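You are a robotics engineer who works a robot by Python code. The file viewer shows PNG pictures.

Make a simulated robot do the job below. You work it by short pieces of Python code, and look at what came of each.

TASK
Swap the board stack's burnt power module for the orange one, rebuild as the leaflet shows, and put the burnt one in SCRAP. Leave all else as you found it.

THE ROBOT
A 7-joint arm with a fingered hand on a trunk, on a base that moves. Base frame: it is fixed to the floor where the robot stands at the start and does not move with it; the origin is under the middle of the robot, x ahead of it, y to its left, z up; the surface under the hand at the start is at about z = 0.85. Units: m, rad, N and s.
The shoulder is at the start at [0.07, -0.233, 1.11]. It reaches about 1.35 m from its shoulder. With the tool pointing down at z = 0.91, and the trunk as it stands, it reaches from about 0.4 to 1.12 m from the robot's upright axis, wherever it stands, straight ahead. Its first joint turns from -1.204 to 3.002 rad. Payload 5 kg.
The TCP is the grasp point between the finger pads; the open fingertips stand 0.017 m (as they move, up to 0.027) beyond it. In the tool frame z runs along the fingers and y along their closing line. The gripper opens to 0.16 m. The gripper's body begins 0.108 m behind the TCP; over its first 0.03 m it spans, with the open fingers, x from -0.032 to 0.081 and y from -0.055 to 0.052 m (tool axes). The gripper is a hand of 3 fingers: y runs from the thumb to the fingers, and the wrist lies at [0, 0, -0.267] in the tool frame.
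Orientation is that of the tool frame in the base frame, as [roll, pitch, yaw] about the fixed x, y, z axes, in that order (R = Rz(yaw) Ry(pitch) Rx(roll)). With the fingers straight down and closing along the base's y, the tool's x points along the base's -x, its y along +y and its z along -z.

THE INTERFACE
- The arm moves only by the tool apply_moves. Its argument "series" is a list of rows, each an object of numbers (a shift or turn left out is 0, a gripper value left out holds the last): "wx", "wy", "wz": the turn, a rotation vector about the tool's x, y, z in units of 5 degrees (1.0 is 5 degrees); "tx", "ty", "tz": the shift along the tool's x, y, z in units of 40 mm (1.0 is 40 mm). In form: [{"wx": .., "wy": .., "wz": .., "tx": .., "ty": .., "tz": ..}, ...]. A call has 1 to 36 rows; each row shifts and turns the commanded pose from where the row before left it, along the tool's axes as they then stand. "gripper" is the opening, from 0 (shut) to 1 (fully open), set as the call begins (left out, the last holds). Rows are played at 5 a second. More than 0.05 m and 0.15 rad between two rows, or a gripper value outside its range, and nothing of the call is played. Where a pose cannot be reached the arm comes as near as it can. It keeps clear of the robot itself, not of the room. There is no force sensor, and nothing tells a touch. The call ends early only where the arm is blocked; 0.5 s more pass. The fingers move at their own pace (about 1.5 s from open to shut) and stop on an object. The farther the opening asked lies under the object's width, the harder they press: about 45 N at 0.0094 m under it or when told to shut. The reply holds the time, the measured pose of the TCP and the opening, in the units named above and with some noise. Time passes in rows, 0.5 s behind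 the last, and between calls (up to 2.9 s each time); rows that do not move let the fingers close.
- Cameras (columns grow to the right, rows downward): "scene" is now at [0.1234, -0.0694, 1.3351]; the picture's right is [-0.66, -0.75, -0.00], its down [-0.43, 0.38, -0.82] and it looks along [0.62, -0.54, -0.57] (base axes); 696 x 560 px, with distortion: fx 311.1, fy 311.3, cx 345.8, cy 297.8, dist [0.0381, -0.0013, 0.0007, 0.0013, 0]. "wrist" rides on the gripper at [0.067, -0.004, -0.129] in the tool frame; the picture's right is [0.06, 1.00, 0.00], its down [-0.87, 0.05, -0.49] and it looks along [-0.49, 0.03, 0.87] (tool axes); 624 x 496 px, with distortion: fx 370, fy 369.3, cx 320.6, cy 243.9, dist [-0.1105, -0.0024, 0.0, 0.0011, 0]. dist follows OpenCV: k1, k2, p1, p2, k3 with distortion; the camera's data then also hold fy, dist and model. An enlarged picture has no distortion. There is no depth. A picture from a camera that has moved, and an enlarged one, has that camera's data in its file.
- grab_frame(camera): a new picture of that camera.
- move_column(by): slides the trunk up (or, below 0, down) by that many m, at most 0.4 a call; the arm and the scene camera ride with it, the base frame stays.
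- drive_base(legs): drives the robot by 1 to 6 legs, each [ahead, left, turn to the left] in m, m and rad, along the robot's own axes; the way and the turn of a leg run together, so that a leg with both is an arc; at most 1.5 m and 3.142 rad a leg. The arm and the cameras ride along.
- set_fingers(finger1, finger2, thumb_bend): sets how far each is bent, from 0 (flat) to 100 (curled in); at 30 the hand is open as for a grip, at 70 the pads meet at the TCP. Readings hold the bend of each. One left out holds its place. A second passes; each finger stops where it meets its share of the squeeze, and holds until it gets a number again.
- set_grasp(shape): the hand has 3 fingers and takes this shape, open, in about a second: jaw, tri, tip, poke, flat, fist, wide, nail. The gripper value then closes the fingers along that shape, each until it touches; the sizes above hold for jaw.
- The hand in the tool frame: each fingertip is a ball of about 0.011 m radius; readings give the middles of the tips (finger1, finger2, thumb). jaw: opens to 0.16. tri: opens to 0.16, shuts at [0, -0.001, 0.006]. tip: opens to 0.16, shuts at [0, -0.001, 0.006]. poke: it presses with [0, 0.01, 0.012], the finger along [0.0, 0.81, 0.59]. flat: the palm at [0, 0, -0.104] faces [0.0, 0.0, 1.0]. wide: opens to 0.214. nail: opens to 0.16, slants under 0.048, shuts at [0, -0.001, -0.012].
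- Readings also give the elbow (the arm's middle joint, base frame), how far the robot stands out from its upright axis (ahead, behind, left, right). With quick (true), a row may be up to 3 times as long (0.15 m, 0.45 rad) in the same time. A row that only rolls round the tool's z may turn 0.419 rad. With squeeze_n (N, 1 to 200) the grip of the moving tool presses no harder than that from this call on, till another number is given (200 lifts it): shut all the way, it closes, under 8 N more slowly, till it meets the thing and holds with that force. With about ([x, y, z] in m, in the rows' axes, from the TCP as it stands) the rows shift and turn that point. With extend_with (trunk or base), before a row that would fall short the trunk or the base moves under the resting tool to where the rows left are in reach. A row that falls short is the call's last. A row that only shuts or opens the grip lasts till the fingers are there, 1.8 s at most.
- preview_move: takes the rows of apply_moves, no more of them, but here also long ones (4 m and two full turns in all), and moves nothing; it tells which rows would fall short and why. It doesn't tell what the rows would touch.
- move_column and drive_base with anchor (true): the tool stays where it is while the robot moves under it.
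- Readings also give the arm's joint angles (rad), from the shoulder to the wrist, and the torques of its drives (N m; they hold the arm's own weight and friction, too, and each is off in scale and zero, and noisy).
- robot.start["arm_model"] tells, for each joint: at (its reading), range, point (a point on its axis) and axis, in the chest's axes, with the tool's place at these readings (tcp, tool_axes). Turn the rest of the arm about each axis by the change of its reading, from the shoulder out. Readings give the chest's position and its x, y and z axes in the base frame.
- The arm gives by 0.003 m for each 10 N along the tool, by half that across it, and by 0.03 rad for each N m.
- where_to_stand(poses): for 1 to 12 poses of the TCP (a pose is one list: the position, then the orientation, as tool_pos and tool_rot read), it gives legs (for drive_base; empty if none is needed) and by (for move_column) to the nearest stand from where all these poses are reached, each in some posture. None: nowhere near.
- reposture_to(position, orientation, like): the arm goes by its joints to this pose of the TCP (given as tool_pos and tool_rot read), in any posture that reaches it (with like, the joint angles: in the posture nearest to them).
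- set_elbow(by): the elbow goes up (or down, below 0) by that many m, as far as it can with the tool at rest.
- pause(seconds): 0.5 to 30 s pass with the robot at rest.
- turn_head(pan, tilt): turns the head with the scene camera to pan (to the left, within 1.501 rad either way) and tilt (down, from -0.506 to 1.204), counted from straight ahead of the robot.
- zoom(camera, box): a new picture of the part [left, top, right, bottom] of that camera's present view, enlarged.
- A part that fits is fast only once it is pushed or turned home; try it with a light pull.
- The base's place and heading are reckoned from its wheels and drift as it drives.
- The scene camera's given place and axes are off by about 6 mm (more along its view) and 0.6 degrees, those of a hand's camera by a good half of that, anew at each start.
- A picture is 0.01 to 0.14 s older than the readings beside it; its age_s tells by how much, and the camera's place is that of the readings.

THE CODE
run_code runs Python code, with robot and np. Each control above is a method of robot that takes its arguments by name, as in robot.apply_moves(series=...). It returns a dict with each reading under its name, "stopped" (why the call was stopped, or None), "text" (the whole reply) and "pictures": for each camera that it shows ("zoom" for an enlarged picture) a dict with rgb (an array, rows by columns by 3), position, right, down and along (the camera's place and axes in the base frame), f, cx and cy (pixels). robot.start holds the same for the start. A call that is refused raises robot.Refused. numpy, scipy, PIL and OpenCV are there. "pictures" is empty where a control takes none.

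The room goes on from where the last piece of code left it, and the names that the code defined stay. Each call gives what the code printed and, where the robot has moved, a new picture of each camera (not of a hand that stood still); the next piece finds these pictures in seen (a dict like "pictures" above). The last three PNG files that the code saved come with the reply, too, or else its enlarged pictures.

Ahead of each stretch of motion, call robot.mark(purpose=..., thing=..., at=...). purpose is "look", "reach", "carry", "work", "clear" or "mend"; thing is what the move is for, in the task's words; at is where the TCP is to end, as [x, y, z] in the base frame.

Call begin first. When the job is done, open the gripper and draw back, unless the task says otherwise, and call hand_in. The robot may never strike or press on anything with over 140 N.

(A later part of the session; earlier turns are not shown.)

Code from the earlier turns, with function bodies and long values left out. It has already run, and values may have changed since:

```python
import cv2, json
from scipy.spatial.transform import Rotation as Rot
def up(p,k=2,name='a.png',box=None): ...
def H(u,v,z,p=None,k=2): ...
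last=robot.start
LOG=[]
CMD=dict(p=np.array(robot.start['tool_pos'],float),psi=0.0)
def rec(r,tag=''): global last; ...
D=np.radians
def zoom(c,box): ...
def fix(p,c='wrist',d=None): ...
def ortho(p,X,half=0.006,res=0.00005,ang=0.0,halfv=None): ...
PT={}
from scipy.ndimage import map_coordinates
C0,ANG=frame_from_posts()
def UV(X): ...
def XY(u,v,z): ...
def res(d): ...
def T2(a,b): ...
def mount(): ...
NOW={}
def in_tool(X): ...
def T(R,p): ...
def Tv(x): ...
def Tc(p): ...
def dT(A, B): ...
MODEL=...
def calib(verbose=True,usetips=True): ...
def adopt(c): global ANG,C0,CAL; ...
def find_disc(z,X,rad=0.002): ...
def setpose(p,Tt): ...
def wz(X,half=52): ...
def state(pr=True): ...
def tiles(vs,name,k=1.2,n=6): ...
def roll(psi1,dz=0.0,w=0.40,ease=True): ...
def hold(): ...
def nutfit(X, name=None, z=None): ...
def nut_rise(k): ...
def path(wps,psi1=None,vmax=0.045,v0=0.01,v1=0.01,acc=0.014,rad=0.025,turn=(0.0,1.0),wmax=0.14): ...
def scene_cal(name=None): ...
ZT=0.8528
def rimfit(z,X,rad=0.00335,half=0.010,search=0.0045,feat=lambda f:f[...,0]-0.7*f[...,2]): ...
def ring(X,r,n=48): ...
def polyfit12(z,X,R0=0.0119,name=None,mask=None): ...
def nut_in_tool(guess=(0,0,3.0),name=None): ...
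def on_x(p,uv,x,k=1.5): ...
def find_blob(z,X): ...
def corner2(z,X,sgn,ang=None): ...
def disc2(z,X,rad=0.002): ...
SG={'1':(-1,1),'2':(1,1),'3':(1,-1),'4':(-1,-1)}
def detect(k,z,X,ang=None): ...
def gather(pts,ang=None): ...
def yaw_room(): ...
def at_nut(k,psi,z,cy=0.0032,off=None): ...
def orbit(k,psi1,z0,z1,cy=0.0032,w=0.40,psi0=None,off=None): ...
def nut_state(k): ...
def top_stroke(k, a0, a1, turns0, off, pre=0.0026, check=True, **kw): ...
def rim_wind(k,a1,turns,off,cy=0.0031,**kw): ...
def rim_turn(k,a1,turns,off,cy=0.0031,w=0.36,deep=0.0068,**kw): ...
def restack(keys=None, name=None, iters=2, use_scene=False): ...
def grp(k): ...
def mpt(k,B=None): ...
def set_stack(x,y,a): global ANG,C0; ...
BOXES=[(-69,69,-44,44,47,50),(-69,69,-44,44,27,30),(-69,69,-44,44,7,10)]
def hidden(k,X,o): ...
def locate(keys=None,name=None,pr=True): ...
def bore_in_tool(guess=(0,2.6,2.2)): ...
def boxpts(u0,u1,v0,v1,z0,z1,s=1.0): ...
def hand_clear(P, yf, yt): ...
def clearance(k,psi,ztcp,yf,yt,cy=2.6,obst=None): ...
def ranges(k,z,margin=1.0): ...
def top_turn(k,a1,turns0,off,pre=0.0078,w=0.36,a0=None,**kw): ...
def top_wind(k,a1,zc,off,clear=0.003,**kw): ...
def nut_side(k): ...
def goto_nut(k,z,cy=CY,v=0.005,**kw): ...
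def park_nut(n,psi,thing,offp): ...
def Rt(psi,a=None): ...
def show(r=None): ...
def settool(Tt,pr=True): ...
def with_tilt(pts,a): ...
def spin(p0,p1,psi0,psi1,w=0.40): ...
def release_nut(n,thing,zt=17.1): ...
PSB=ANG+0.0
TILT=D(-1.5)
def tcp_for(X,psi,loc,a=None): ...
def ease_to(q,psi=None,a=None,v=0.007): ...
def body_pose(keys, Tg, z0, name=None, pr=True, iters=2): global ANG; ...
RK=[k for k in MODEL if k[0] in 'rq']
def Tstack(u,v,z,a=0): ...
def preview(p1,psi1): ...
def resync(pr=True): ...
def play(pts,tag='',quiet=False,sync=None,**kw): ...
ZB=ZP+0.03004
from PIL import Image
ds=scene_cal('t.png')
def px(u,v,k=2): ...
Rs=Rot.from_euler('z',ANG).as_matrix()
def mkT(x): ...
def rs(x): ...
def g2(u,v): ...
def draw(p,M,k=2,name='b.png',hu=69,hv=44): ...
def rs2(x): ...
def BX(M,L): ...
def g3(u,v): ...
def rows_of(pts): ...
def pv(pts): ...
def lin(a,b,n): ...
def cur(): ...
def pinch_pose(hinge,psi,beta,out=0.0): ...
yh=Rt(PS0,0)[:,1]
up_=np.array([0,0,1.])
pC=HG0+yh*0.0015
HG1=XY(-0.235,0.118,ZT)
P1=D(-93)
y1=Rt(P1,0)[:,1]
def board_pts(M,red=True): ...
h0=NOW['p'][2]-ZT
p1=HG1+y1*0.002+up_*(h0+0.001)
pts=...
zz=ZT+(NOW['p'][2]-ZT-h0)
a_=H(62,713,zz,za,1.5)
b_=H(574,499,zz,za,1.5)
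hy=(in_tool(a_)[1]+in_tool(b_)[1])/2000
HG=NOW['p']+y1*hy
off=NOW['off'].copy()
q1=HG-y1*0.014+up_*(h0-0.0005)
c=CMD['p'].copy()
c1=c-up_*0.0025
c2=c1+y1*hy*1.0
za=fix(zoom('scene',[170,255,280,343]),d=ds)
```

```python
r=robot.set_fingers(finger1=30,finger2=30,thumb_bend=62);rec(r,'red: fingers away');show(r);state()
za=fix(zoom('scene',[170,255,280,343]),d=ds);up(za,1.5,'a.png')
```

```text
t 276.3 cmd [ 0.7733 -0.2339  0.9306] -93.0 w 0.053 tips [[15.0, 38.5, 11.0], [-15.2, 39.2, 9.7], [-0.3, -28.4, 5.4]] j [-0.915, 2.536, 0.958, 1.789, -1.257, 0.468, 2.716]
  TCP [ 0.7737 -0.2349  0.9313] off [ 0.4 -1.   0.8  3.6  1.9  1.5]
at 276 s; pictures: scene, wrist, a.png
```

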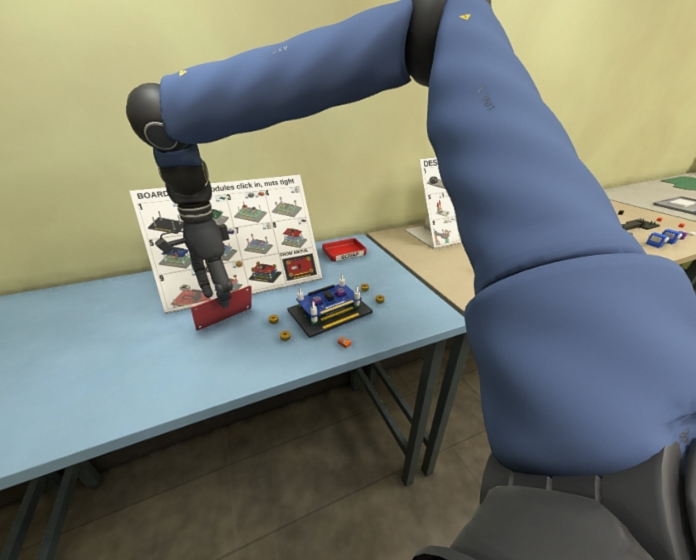

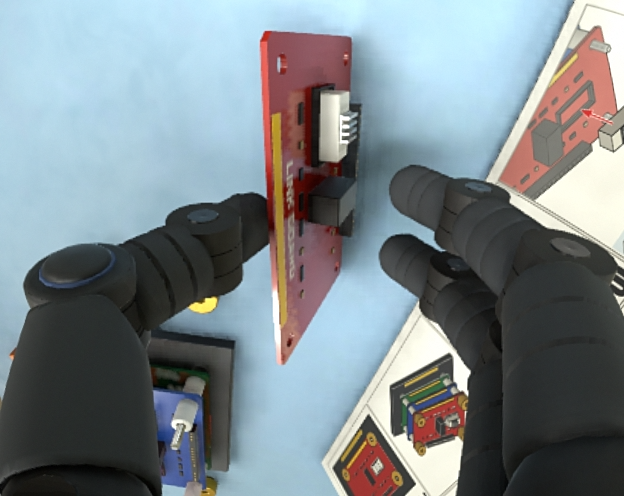

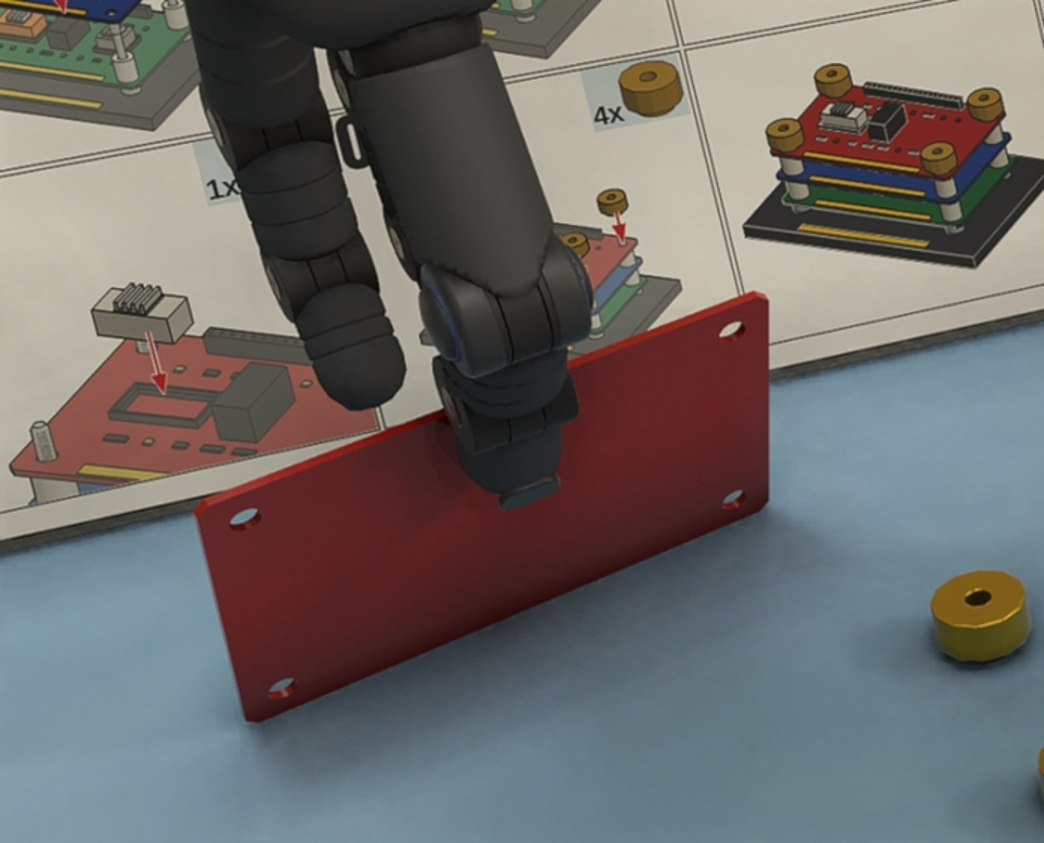

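```python
print(r['text'][:900])
g=robot.grab_frame(camera='wrist');print(g['text'][:900]);print({k:g[k] for k in g if k not in('text','pictures')})
Image.fromarray(g['pictures']['wrist']['rgb']).save('a.png')
```

```text
t: 276.3
tool_pos: [0.7735, -0.2344, 0.9315]
tool_rot: [-3.139, -0.003, 1.52]
grip_width: 0.053
shape: fingers
bend: [55.0, 55.0, 62.0]
fingertips: [[0.015, 0.0385, 0.011], [-0.0152, 0.0392, 0.0097], [-0.0003, -0.0284, 0.0054]]
joint angles: [-0.915, 2.536, 0.958, 1.789, -1.257, 0.468, 2.716]
joint torques: [45.41, 7.71, 15.26, -5.48, 0.07, -0.05, 0.09]
elbow: [0.46, -0.5272, 1.3862]
trunk travel left (down, up): [-0.5, 0.44]
robot x, y, heading: [0.0003, 0.0034, -0.008]
stands out: [0.852, 0.28, 0.28, 0.631]
chest position: [0.0048, -0.0049, 1.1097]
chest axes: [[1.0, 0.0, -0.0045], [0.0, 1.0, 0.0038], [0.0045, -0.0038, 1.0]]
head pan, tilt: [-0.716, 0.602]
taken
{'stopped': None, 'taken': ''}
at 276 s; pictures: a.png
```

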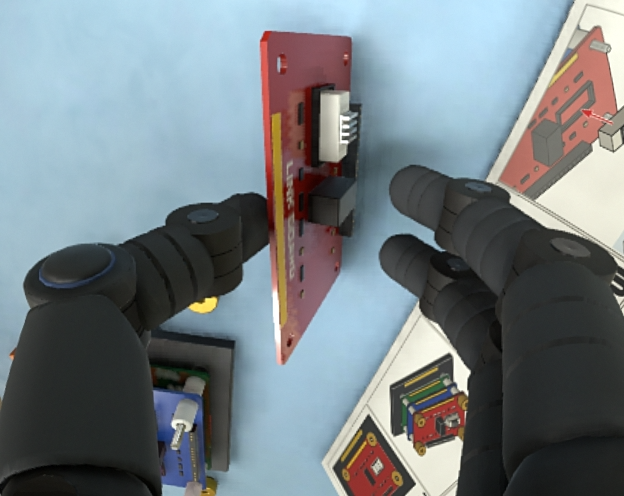

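```python
a_=H(251,721,ZT,za,1.5);b_=H(768,508,ZT,za,1.5);print(in_tool(a_).round(1),in_tool(b_).round(1),np.linalg.norm(a_-b_))
hy=(in_tool(a_)[1]+in_tool(b_)[1])/2000
HG=NOW['p']+y1*hy;HG[2]=ZT
off=NOW['off'].copy()
def thumb_at(d,h): return (HG-y1*(d-0.0284)+up_*(h+0.0054)-off,P1)
th0=np.arctan2(NOW['p'][2]-0.0054-ZT,hy+0.0284);r0=np.hypot(NOW['p'][2]-0.0054-ZT,hy+0.0284);print(np.degrees(th0),r0)
pts=[thumb_at(r*np.cos(t),r*np.sin(t)) for r,t in zip(np.linspace(r0,0.082,4)[1:],np.linspace(th0,D(52),4)[1:])]
robot.mark(purpose='mend',thing='red board: lower it flat over the thumb',at=thumb_at(0.103,0.015)[0].tolist())
play(pts,'red: lower 1',quiet=True,squeeze_n=40)
r=robot.set_fingers(finger1=30,finger2=30);rec(r,'red: fingers away');show(r);state()
za=fix(zoom('scene',[170,255,280,343]),d=ds);up(za,1.5,'a.png')
```

```text
[66.9 10.6 78.7] [-70.5  14.9  78.3] 0.13742110732419224
60.623854193634784 0.08392036636173646
  resync [0.1 0.3 0.6] [0.  0.1 0.2]
t 278.2 cmd [ 0.764  -0.2334  0.9221] -93.0 w 0.1044 tips [[15.1, 90.9, 6.0], [-15.4, 90.2, 5.6], [-0.6, -28.0, 5.4]] j [-0.916, 2.527, 0.958, 1.819, -1.246, 0.454, 2.737]
  TCP [ 0.7636 -0.2338  0.9227] off [-0.4 -0.5  0.6  3.7  1.9  0.5]
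at 278 s; pictures: scene, wrist, a.png
```

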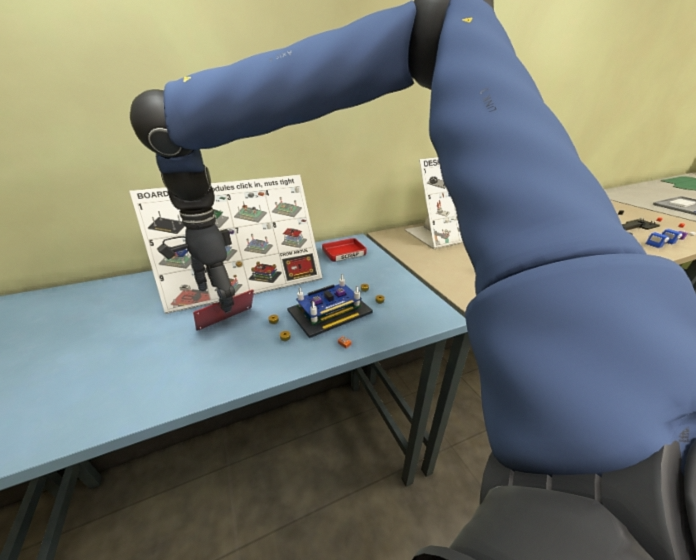

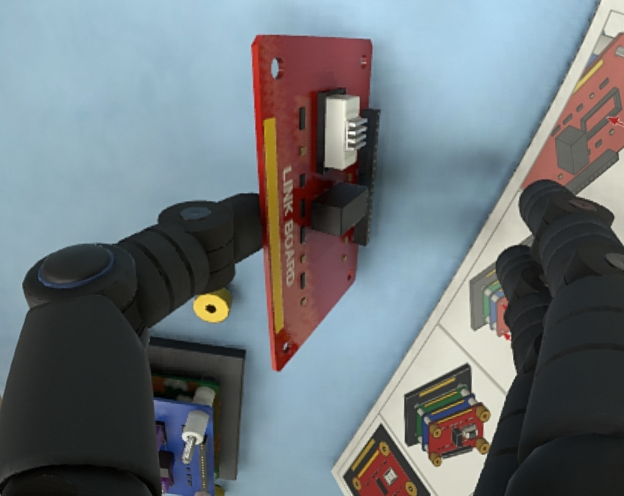

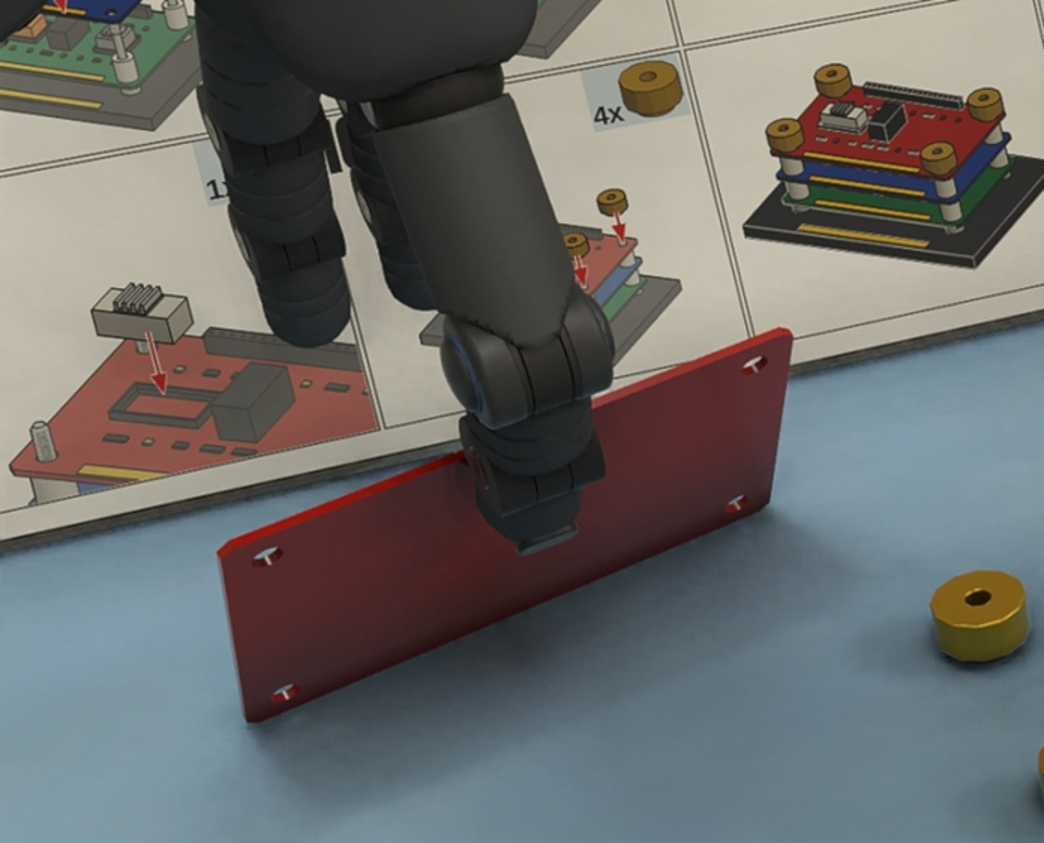

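```python
off=np.array([-0.0004,-0.0005,0.0])
ths=np.linspace(D(52),np.arcsin(0.0160/0.085),11)[1:];rr=np.linspace(0.082,0.085,11)[1:]
pts=[thumb_at(r*np.cos(t),r*np.sin(t)) for r,t in zip(rr,ths)]
pts+=[thumb_at(d,0.015) for d in (0.088,0.092,0.095,0.098,0.1005,0.103)]
play(pts,'red: lower flat');state()
za=fix(zoom('scene',[170,270,290,366]),d=ds);up(za,1.5,'a.png')
```

```text
t 281.8 cmd [ 0.7123 -0.2312  0.8732] -93.0 w 0.1044 tips [[15.1, 90.9, 6.0], [-15.3, 91.6, 6.2], [-0.6, -28.0, 5.4]] j [-0.944, 2.473, 0.956, 1.972, -1.203, 0.36, 2.843]
  TCP [ 0.7117 -0.2314  0.8737] off [-0.7 -0.3  0.5  3.6 -0.3  1.3]
at 282 s; pictures: scene, wrist, a.png
```

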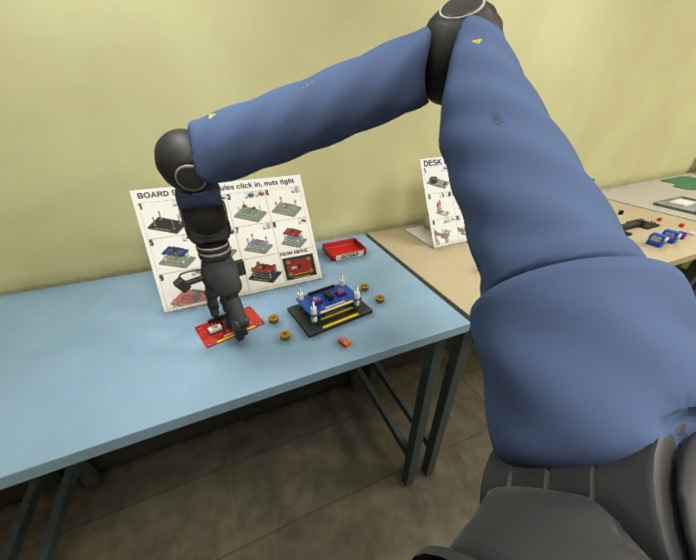

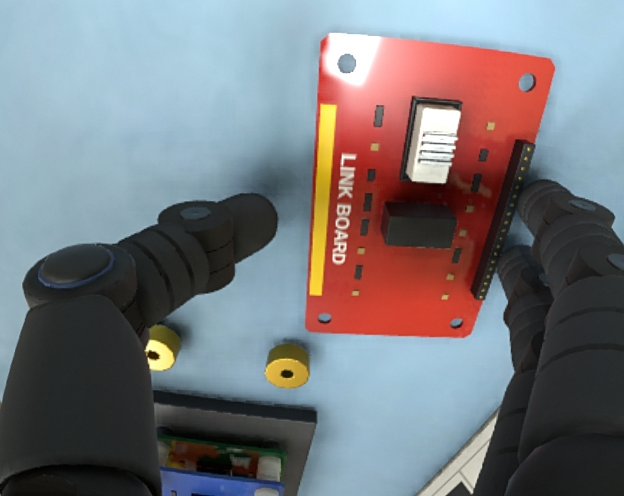

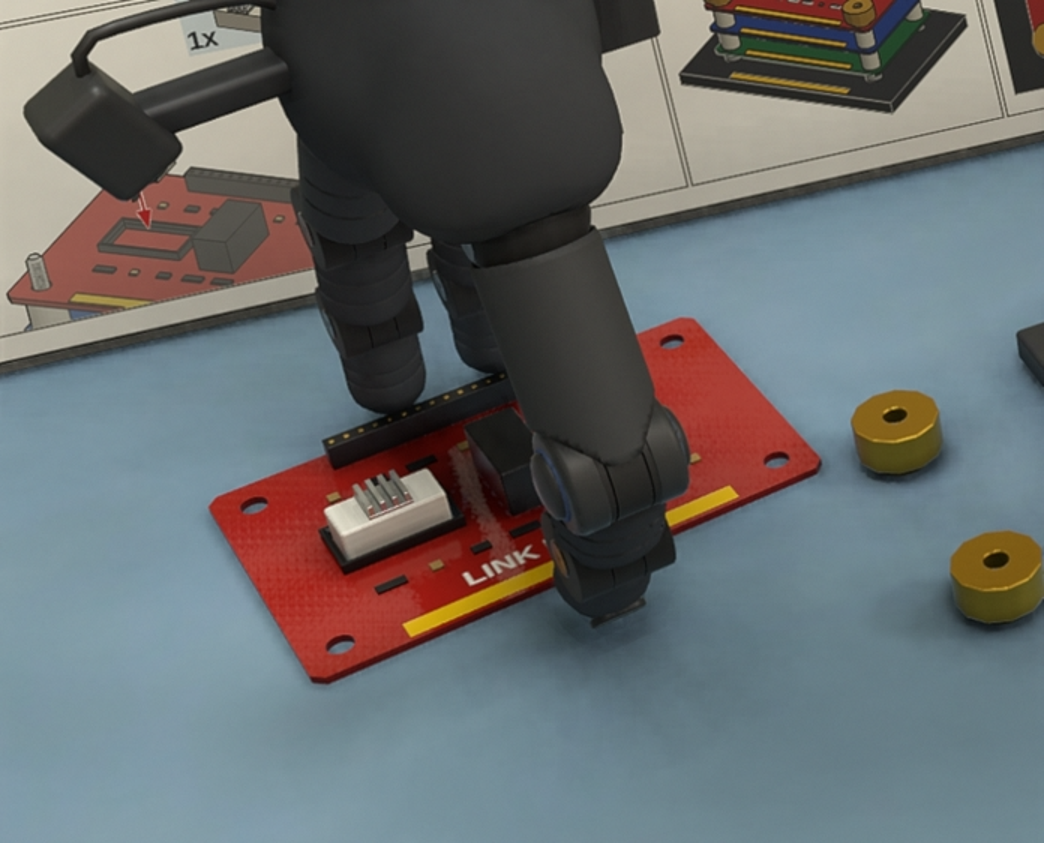

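```python
w=setpose(NOW['w'],NOW['T'])
hs=[H(u,v,ZT+0.003,w,1) for u,v in [(346,63),(527,83),(324,318),(456,323)]]
c=np.mean(hs,0);e=(hs[2]+hs[3]-hs[0]-hs[1]);ang=np.arctan2(e[1],e[0]);print(UV(c),np.degrees(ang-ANG))
TRED=body_pose(RK,T(Rot.from_euler('z',ang).as_matrix(),c),50.04,'t.png')
vs=[]
for L in [(-60,-35,0),(-60,35,0),(60,-35,0),(60,35,0)]:
    X=BX(TRED,L);im,G=ortho(wz(X),X,0.008,res=0.00005,ang=np.arctan2(TRED[1,0],TRED[0,0]));im=im.copy()
    cv2.circle(im,(160,160),80,(0,255,0),1);vs.append(im)
Image.fromarray(np.concatenate(vs,1)).save('a.png')
up(wz(BX(TRED,(-20,0,8)),70),2,'b.png')
```

```text
[-230.7821   78.4108  855.8   ] 5.929520098938263
  board r1 r2 r3 r4 q0 q1 q2 q3 q4 q5 q6 q7 | uvz [-229.33   79.82  853.4 ] rot deg [0.18 0.   6.01] sd [0.05 0.03 0.11] [0.12 0.12 0.03] | in tool [-1.17 42.53 20.33]
at 282 s; pictures: t.png, a.png, b.png
```

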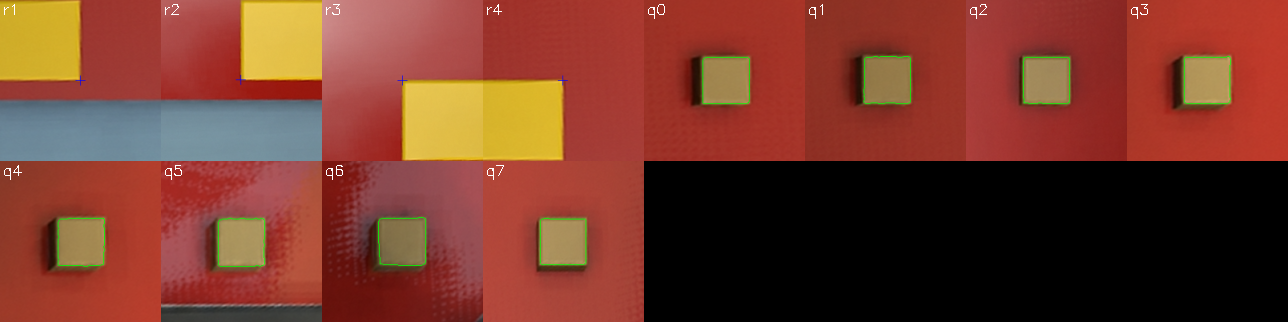

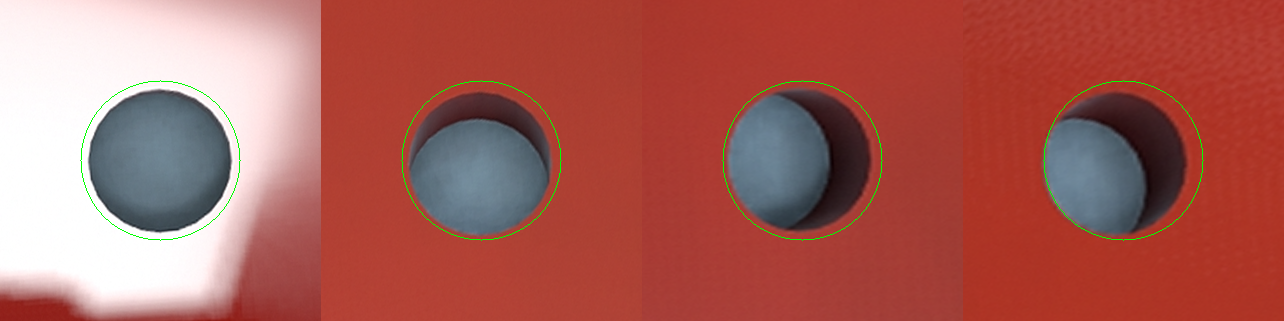

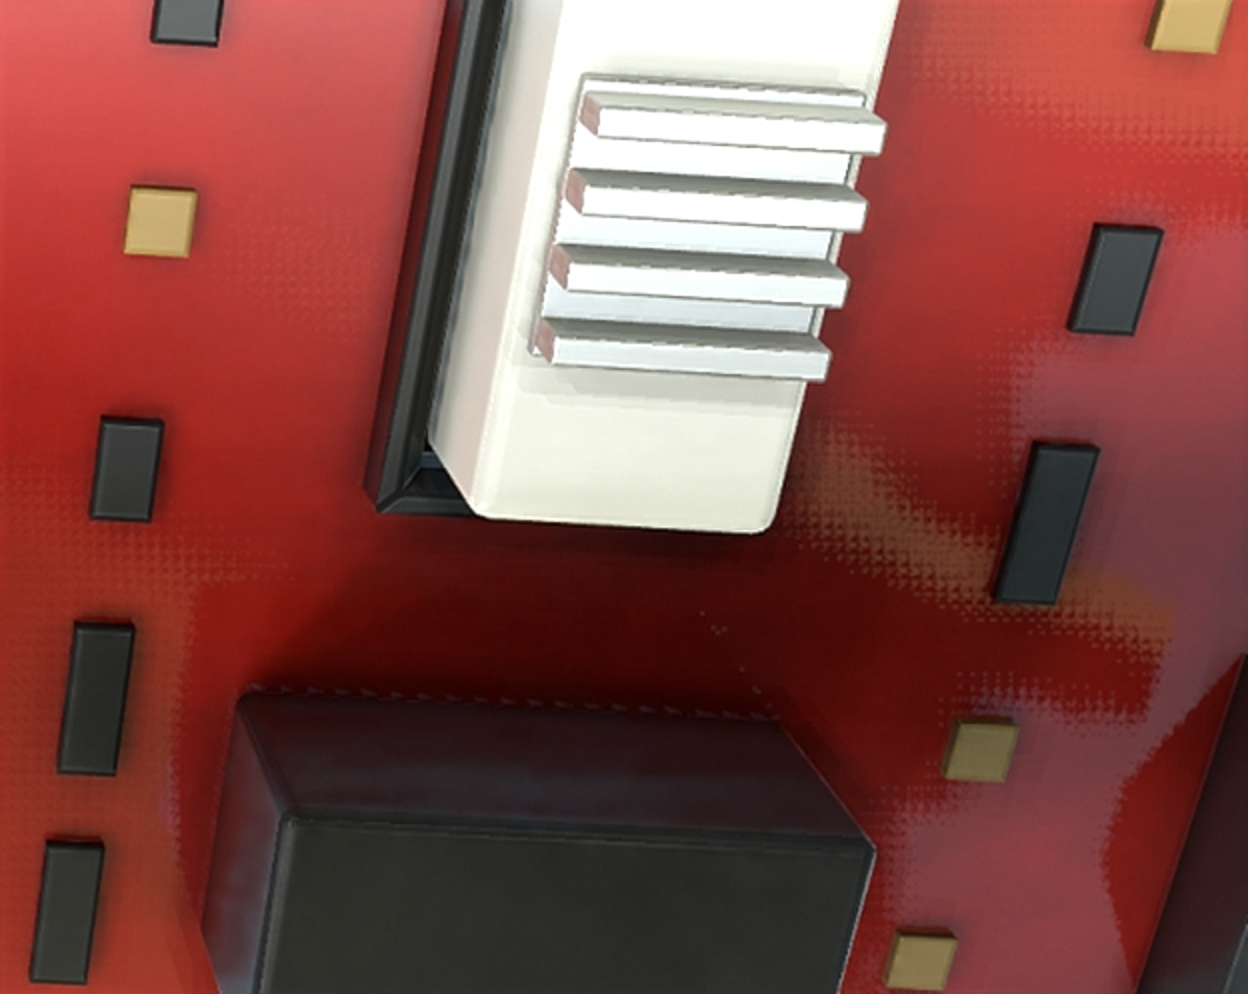

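```python
TRED0=TRED.copy()
print(np.degrees([PSB,TILT]),BOXES)
c=CMD['p'].copy()
robot.mark(purpose='clear',thing='red board',at=(c+up_*0.035).tolist())
play([(c+up_*z,P1) for z in (0.005,0.017,0.035)],'red: clear',quiet=True)
q=tcp_for(XY(0,0,ZB),PSB,(0,2.0,42),TILT)
robot.mark(purpose='reach',thing='blue board',at=q.tolist())
pts=with_tilt(path([XY(-0.20,0.035,0.962),XY(-0.02,0,0.962),q],PSB,vmax=0.045,v0=0.02,v1=0.006,acc=0.012,rad=[0.03,0.018]),TILT)
play(pts,'blue: approach',gripper=0.029/0.16,squeeze_n=20);state()
locate(name='t.png')
```

```text
[-98.7116  -1.5   ] [(-69, 69, -44, 44, 27, 30), (-69, 69, -44, 44, 7, 10)]
  resync [-0.6  0.1 -0.2] [0.  0.  0.2]
  resync [0.2 0.3 0.4] [0.  0.3 0. ]
t 285.0 cmd [ 0.6374 -0.4488  0.9347] -98.7 w 0.0342 tips [[15.3, 30.4, 6.5], [-13.9, 28.7, 6.1], [-0.3, -24.7, 4.2]] j [-0.503, 2.22, 0.529, 2.059, -1.213, 0.428, 2.625]
  TCP [ 0.6366 -0.4495  0.9347] off [-0.8 -0.7 -0.1  1.2  3.8  1.3]
  feats pFR pFL pBL s2 s3 b2 b3 (0 dropped) max 0.04 shift [-0.3449  0.2012  0.6726 -0.3237 -0.2759 -0.2478] {'r': [-0.6, -0.8, 0.2], 'b': [-0.3, -0.3, 1.7]}
  TCP [ 0.6363 -0.4493  0.9353] off [-1.1 -0.5  0.6  0.8  3.5  1. ]
at 285 s; pictures: scene, wrist, t.png
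```

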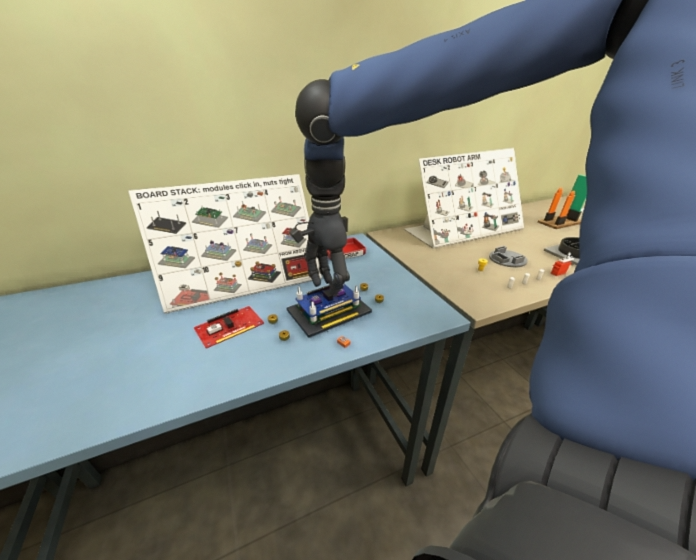

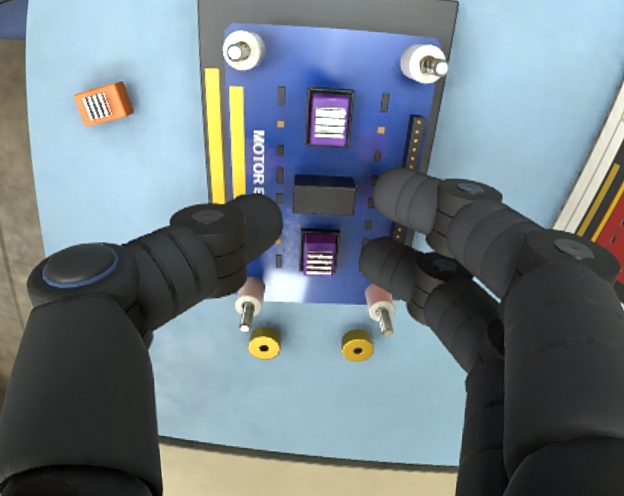

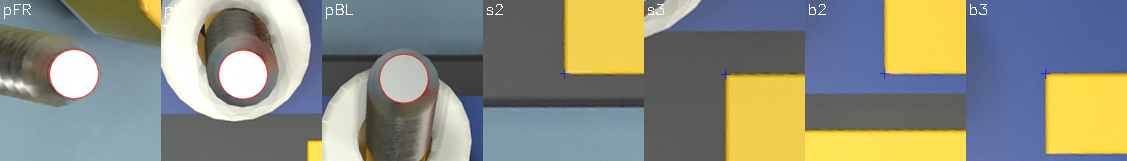

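```python
print(last['text'][:400])
zb=wz(XY(0,0,0.893),150)
def grid_ortho(p,X,half,halfv,res,ang,name,step=10):
    im,G=ortho(p,X,half,res=res,ang=ang,halfv=halfv);im=im.copy();k=res*1000
    def g(u,v): return (int(round(u/k+im.shape[1]//2)),int(round(-v/k+im.shape[0]//2)))
    hu,hv=half*1000,halfv*1000
    for u in np.arange(-(hu//step)*step,hu+1,step):
        for v in np.arange(-(hv//step)*step,hv+1,step): cv2.drawMarker(im,g(u,v),(0,255,0),cv2.MARKER_CROSS,5,1)
        cv2.putText(im,'%g'%u,g(u,-hv+3*k),0,0.4,(255,0,0),1)
    for v in np.arange(-(hv//step)*step,hv+1,step): cv2.putText(im,'%g'%v,g(-hu,v),0,0.4,(255,0,0),1)
    if name: Image.fromarray(im).save(name)
    return im
grid_ortho(wz(XY(-0.01,0,0.893),200),XY(0,0,ZB+0.0005),0.08,0.055,0.00013,ANG,'a.png')
vs=[]
for k in ['pFL','pBL','pFR','pBR']:
    X=PT[k].copy();X[2]=ZB+0.0175
    vs.append(grid_ortho(wz(X),X,0.010,0.010,0.00006,ANG,None,step=2))
Image.fromarray(np.concatenate(vs,1)).save('b.png')
up(fix(zoom('scene',[285,270,375,342]),d=ds),2,'c.png')
```

```text
t: 285.0
tool_pos: [0.6372, -0.4496, 0.9346]
tool_rot: [3.119, 0.001, 1.42]
grip_width: 0.0342
shape: jaw
bend: [60.0, 61.0, 63.0]
fingertips: [[0.0153, 0.0304, 0.0065], [-0.0139, 0.0287, 0.0061], [-0.0003, -0.0247, 0.0042]]
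joint angles: [-0.503, 2.22, 0.529, 2.059, -1.213, 0.428, 2.625]
joint torques: [28.96, 24.58, 14.05, -5.8, 0.3, -0.16, 0.08]
elbow: [0.27, -0.6701, 1.4018]
joints allow a tur
at 285 s; pictures: a.png, b.png, c.png
```

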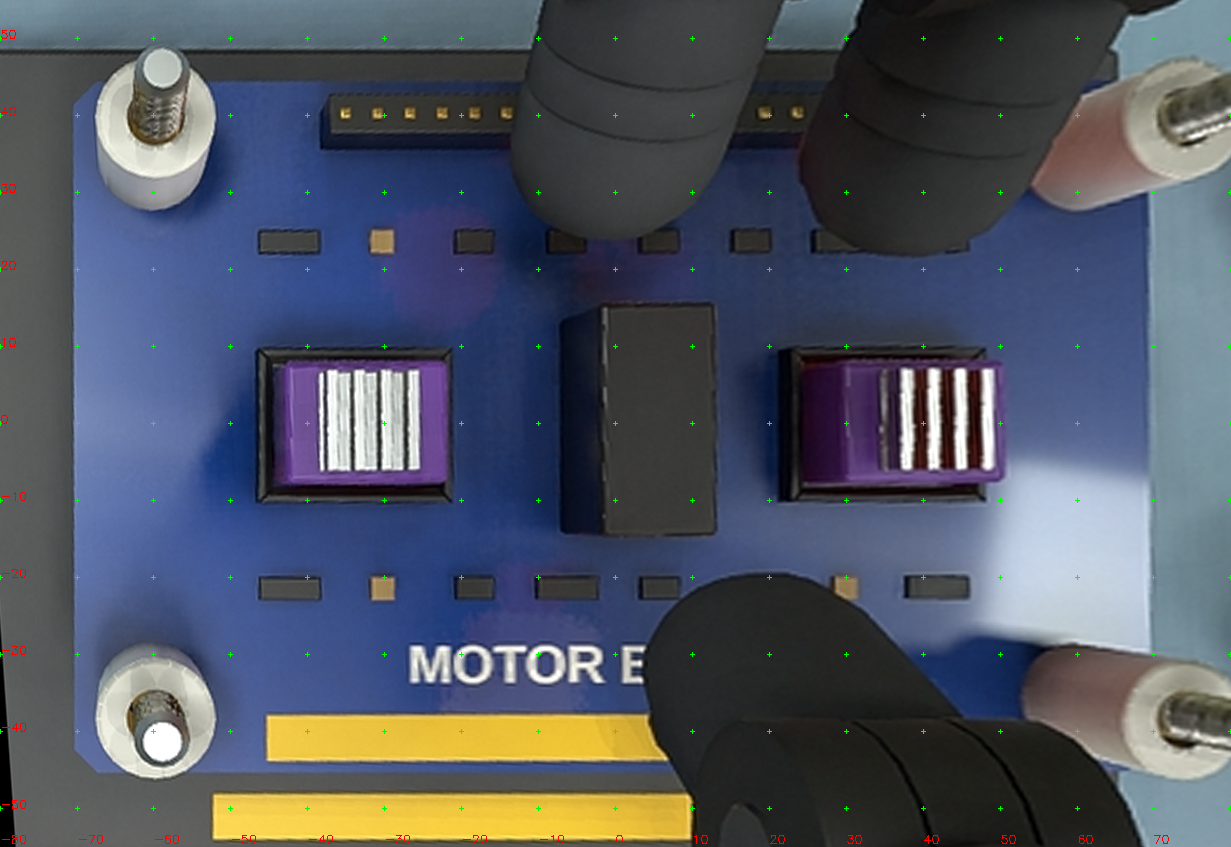

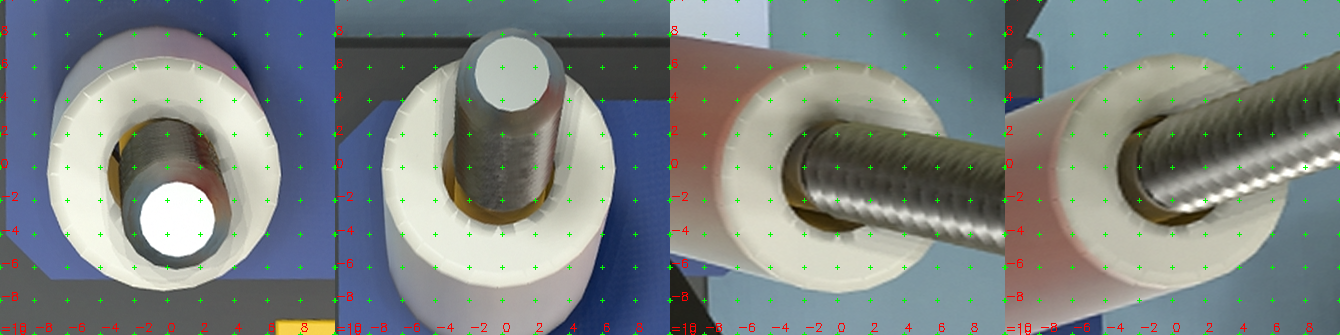

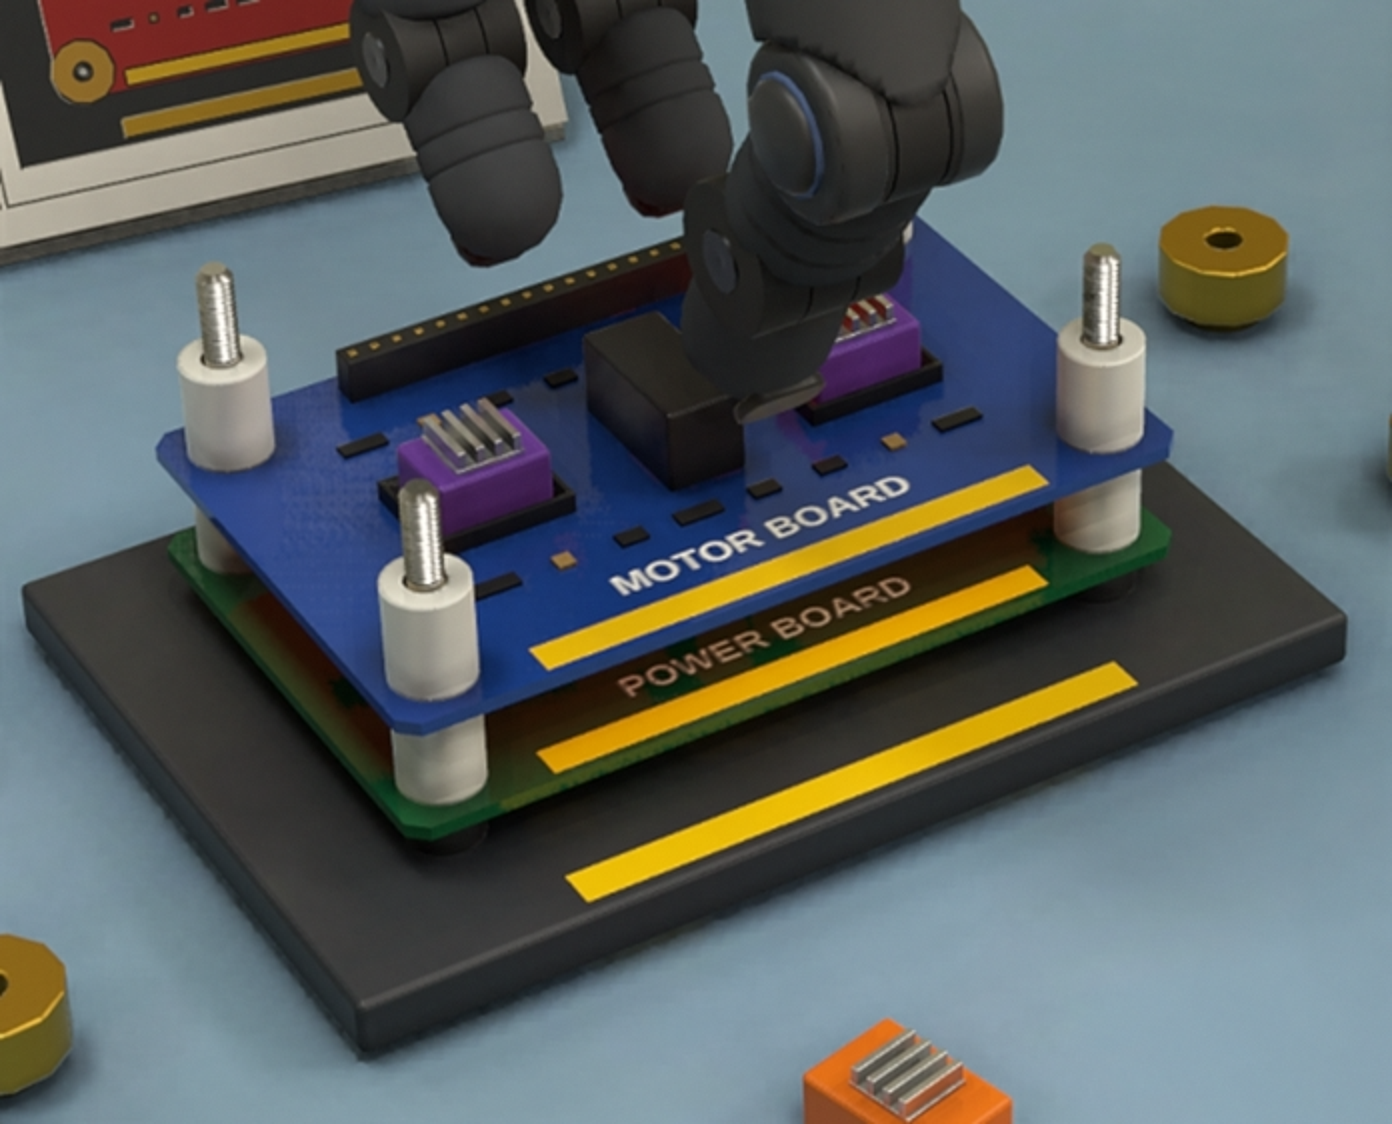

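```python
for l in LOG[-21:-12]:
    r=l['r'];print(l['tag'],r['t'],np.round(r['tool_pos'],4),r['grip_width'],(np.array(r['fingertips'])*1000).round(1).tolist())
CH={}
for i,(u,v,w_) in enumerate([(-42,-21,8),(-18,-21,5),(-6,-21,8),(6,-21,5),(18,-21,5),(42,-21,8),(-42,24,8),(-18,24,5),(-6,24,5),(6,24,5),(18,24,5),(30,24,8),(42,24,8)]):
    MODEL['c%d'%i]=(u,v,30.5);CH['c%d'%i]=(w_,3)
for i,(u,v) in enumerate([(-30,-21),(-30,24),(30,-21)]): MODEL['c%d'%(20+i)]=(u,v,30.5);CH['c%d'%(20+i)]=(3,3)
def find_chip(z,X,sz,feat=lambda f:(f[...,2]-f[...,0])/(f.sum(-1)+60)*300):
    im,G=ortho(z,X,0.008,ang=ANG);g=cv2.GaussianBlur(feat(im.astype(np.float32)).astype(np.float32),(0,0),2.0);c=g.shape[0]//2
    a,b=int(sz[0]*10),int(sz[1]*10);k=np.zeros((2*b+61,2*a+61),np.float32);k[:]=1;k[16:-16,16:-16]=0;k[34:-34,34:-34]=-1;k[k>0]/=(k>0).sum();k[k<0]/=(k<0).sum()
    sc=cv2.filter2D(g,-1,k)[c-50:c+51,c-50:c+51];i,j=np.unravel_index(sc.argmax(),sc.shape);i+=c-50;j+=c-50
    s=np.arange(-14,18.01,0.5);E=[];ok=True
    for ax,sg in [(0,-1),(0,1),(1,-1),(1,1)]:
        t=np.linspace(-1,1,11)*((b if ax==0 else a)-12)
        v=map_coordinates(g,[i+t[:,None]+0*s,j+sg*(a+s)+0*t[:,None]] if ax==0 else [i+sg*(b+s)+0*t[:,None],j+t[:,None]+0*s],order=1)
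        dv=np.gradient(cv2.GaussianBlur(v,(9,1),2.5),axis=1);e=s[dv.argmax(1)];con=v[:,-4:].mean(1)-v[:,:4].mean(1)
        E.append(np.median(e));ok&=np.percentile(np.abs(e-np.median(e)),75)<2.5 and np.percentile(con,20)>6
    ok&=-6<E[0]+E[1]<24 and -6<E[2]+E[3]<18
    x=j+(E[1]-E[0])/2;y=i+(E[3]-E[2])/2
    vis=im.copy();cv2.rectangle(vis,(int(j-a-E[0]),int(i-b-E[2])),(int(j+a+E[1]),int(i+b+E[3])),(0,255,0),1)
    return G[0,0]+(G[0,1]-G[0,0])*x+(G[1,0]-G[0,0])*y,(0,ok),cv2.resize(vis,(161,161),interpolation=cv2.INTER_AREA)
def detect(k,z,X,ang=None):
    if k[0]=='p': return disc2(z,X)
    if k[0]=='c': return find_chip(z,X,CH[k])
    if k[0] in 'qQ': return find_blob(z,X)
    return corner2(z,X,SG[k[1]],ang)
BK=['b1','b2','b3','b4']+list(CH)
TBLUE=body_pose(BK,T(Rs,XY(0,0,ZB)),30.04,'t.png')
X=BX(TBLUE,(0,0,15));grid_ortho(wz(X),X,0.012,0.018,0.00005,ANG,'a.png',step=2)
```

```text
toRed 250.9 [ 0.6382 -0.448   0.961 ] 0.0327 [[14.9, 27.8, 7.4], [-14.9, 26.7, 5.5], [0.1, -29.3, 5.1]]
down 252.3 [ 0.6389 -0.4476  0.9325] 0.0271 [[15.7, 24.8, 7.4], [-15.6, 24.4, 6.6], [0.3, -26.2, 5.6]]
set 252.9 [ 0.6366 -0.449   0.9322] 0.0271 [[15.7, 24.8, 7.4], [-15.6, 24.4, 6.6], [0.3, -26.2, 5.6]]
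close 254.0 [ 0.6366 -0.449   0.9321] 0.0173 [[15.1, 18.9, 6.1], [-15.2, 18.3, 6.4], [-0.3, -20.2, 5.6]]
lift 255.3 [ 0.637  -0.4491  0.9371] 0.017 [[15.8, 17.9, 6.4], [-15.2, 18.3, 6.4], [-0.3, -20.2, 5.6]]
carry 258.8 [ 0.739  -0.1289  0.92  ] 0.0165 [[15.3, 18.9, 5.9], [-14.8, 17.6, 6.2], [-0.3, -20.2, 5.6]]
carry 260.7 [ 0.741  -0.2061  0.8747] 0.0144 [[14.8, 18.4, 7.1], [-14.8, 17.6, 6.2], [-0.3, -20.2, 5.6]]
open 261.6 [ 0.7409 -0.2057  0.875 ] 0.03 [[14.8, 26.7, 5.3], [-15.2, 26.8, 5.5], [0.2, -26.5, 5.3]]
toSp 263.8 [ 0.685  -0.393   0.9586] 0.0291 [[15.3, 25.1, 6.9], [-15.2, 26.8, 5.5], [0.3, -26.9, 5.0]]
  board b2 b3 c0 c1 c2 c3 c5 c6 c7 c10 c20 c21 c22 | uvz [ -0.33  -0.24 893.22] rot deg [0.15 0.06 0.13] sd [0.04 0.02 0.11] [0.25 0.15 0.05] | in tool [ 0.95  2.96 42.19]
at 285 s; pictures: t.png, a.png
```

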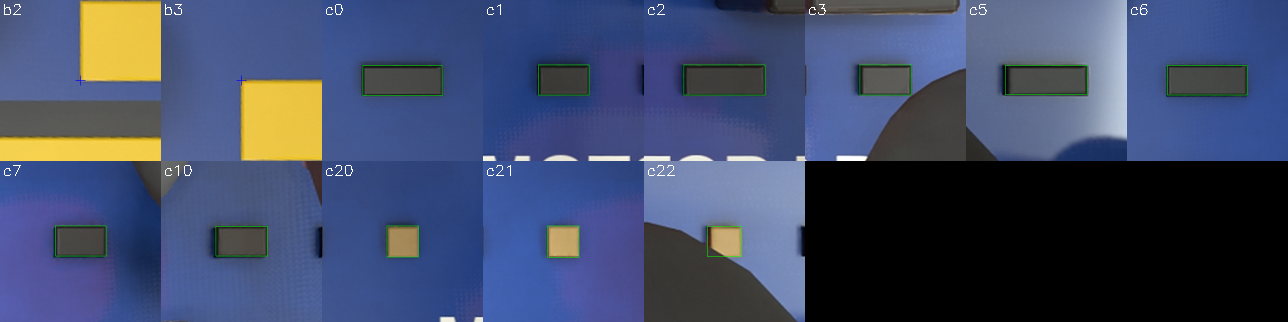

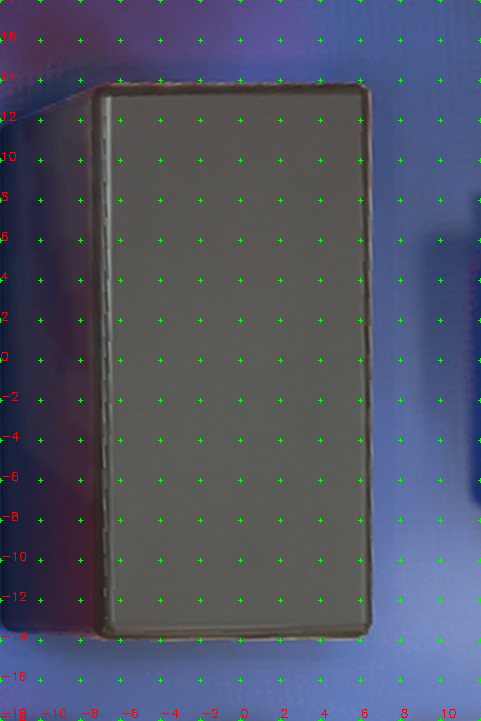

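```python
def grip_pose(M,h=18.3,y=2.4):
    psi=np.arctan2(M[1,0],M[0,0]);return tcp_for(M[:3,3],psi,(0.2,y,h),TILT),psi
q,ps=grip_pose(TBLUE,19.3)
robot.mark(purpose='reach',thing='blue board',at=q.tolist())
off=NOW['off'].copy();print(off,np.degrees(ps))
play(hold()+ease_to(q-off,ps,v=0.006),'blue: down',gripper=0.0258/0.16);state()
locate(['pFR','pFL','pBR','pBL','s1','s2','s3','s4'])
TBLUE=body_pose(BK,TBLUE,30.04,'t.png')
up(fix(zoom('scene',[290,270,370,334]),d=ds),1.5,'c.png')
```

```text
[-0.0011 -0.0005  0.0006] -98.58048787625617
t 286.6 cmd [ 0.6385 -0.4482  0.9119] -98.6 w 0.0267 tips [[14.7, 24.3, 5.9], [-15.3, 23.6, 5.1], [0.3, -24.7, 5.0]] j [-0.538, 2.218, 0.522, 2.065, -1.187, 0.394, 2.635]
  TCP [ 0.6387 -0.4491  0.9129] off [ 0.3 -0.9  1.1 -2.1  5.3 -1.3]
  feats pFR pFL pBL s2 s3 (0 dropped) max 0.04 shift [-0.5095  0.5373 -1.2997  1.0342 -0.3833 -0.1513] {'r': [-0.6, -0.8, 0.2], 'b': [-0.3, -0.3, 1.7]}
  TCP [ 0.6382 -0.4486  0.9116] off [-0.3 -0.3 -0.2 -1.   5.  -1.5]
  board b2 b3 c0 c1 c5 c6 c9 c20 c21 c22 | uvz [ -0.48  -0.15 893.12] rot deg [-0.05  0.11  0.06] sd [0.04 0.03 0.11] [0.27 0.14 0.05] | in tool [ 0.12  1.75 18.54]
at 287 s; pictures: scene, wrist, t.png, c.png
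```

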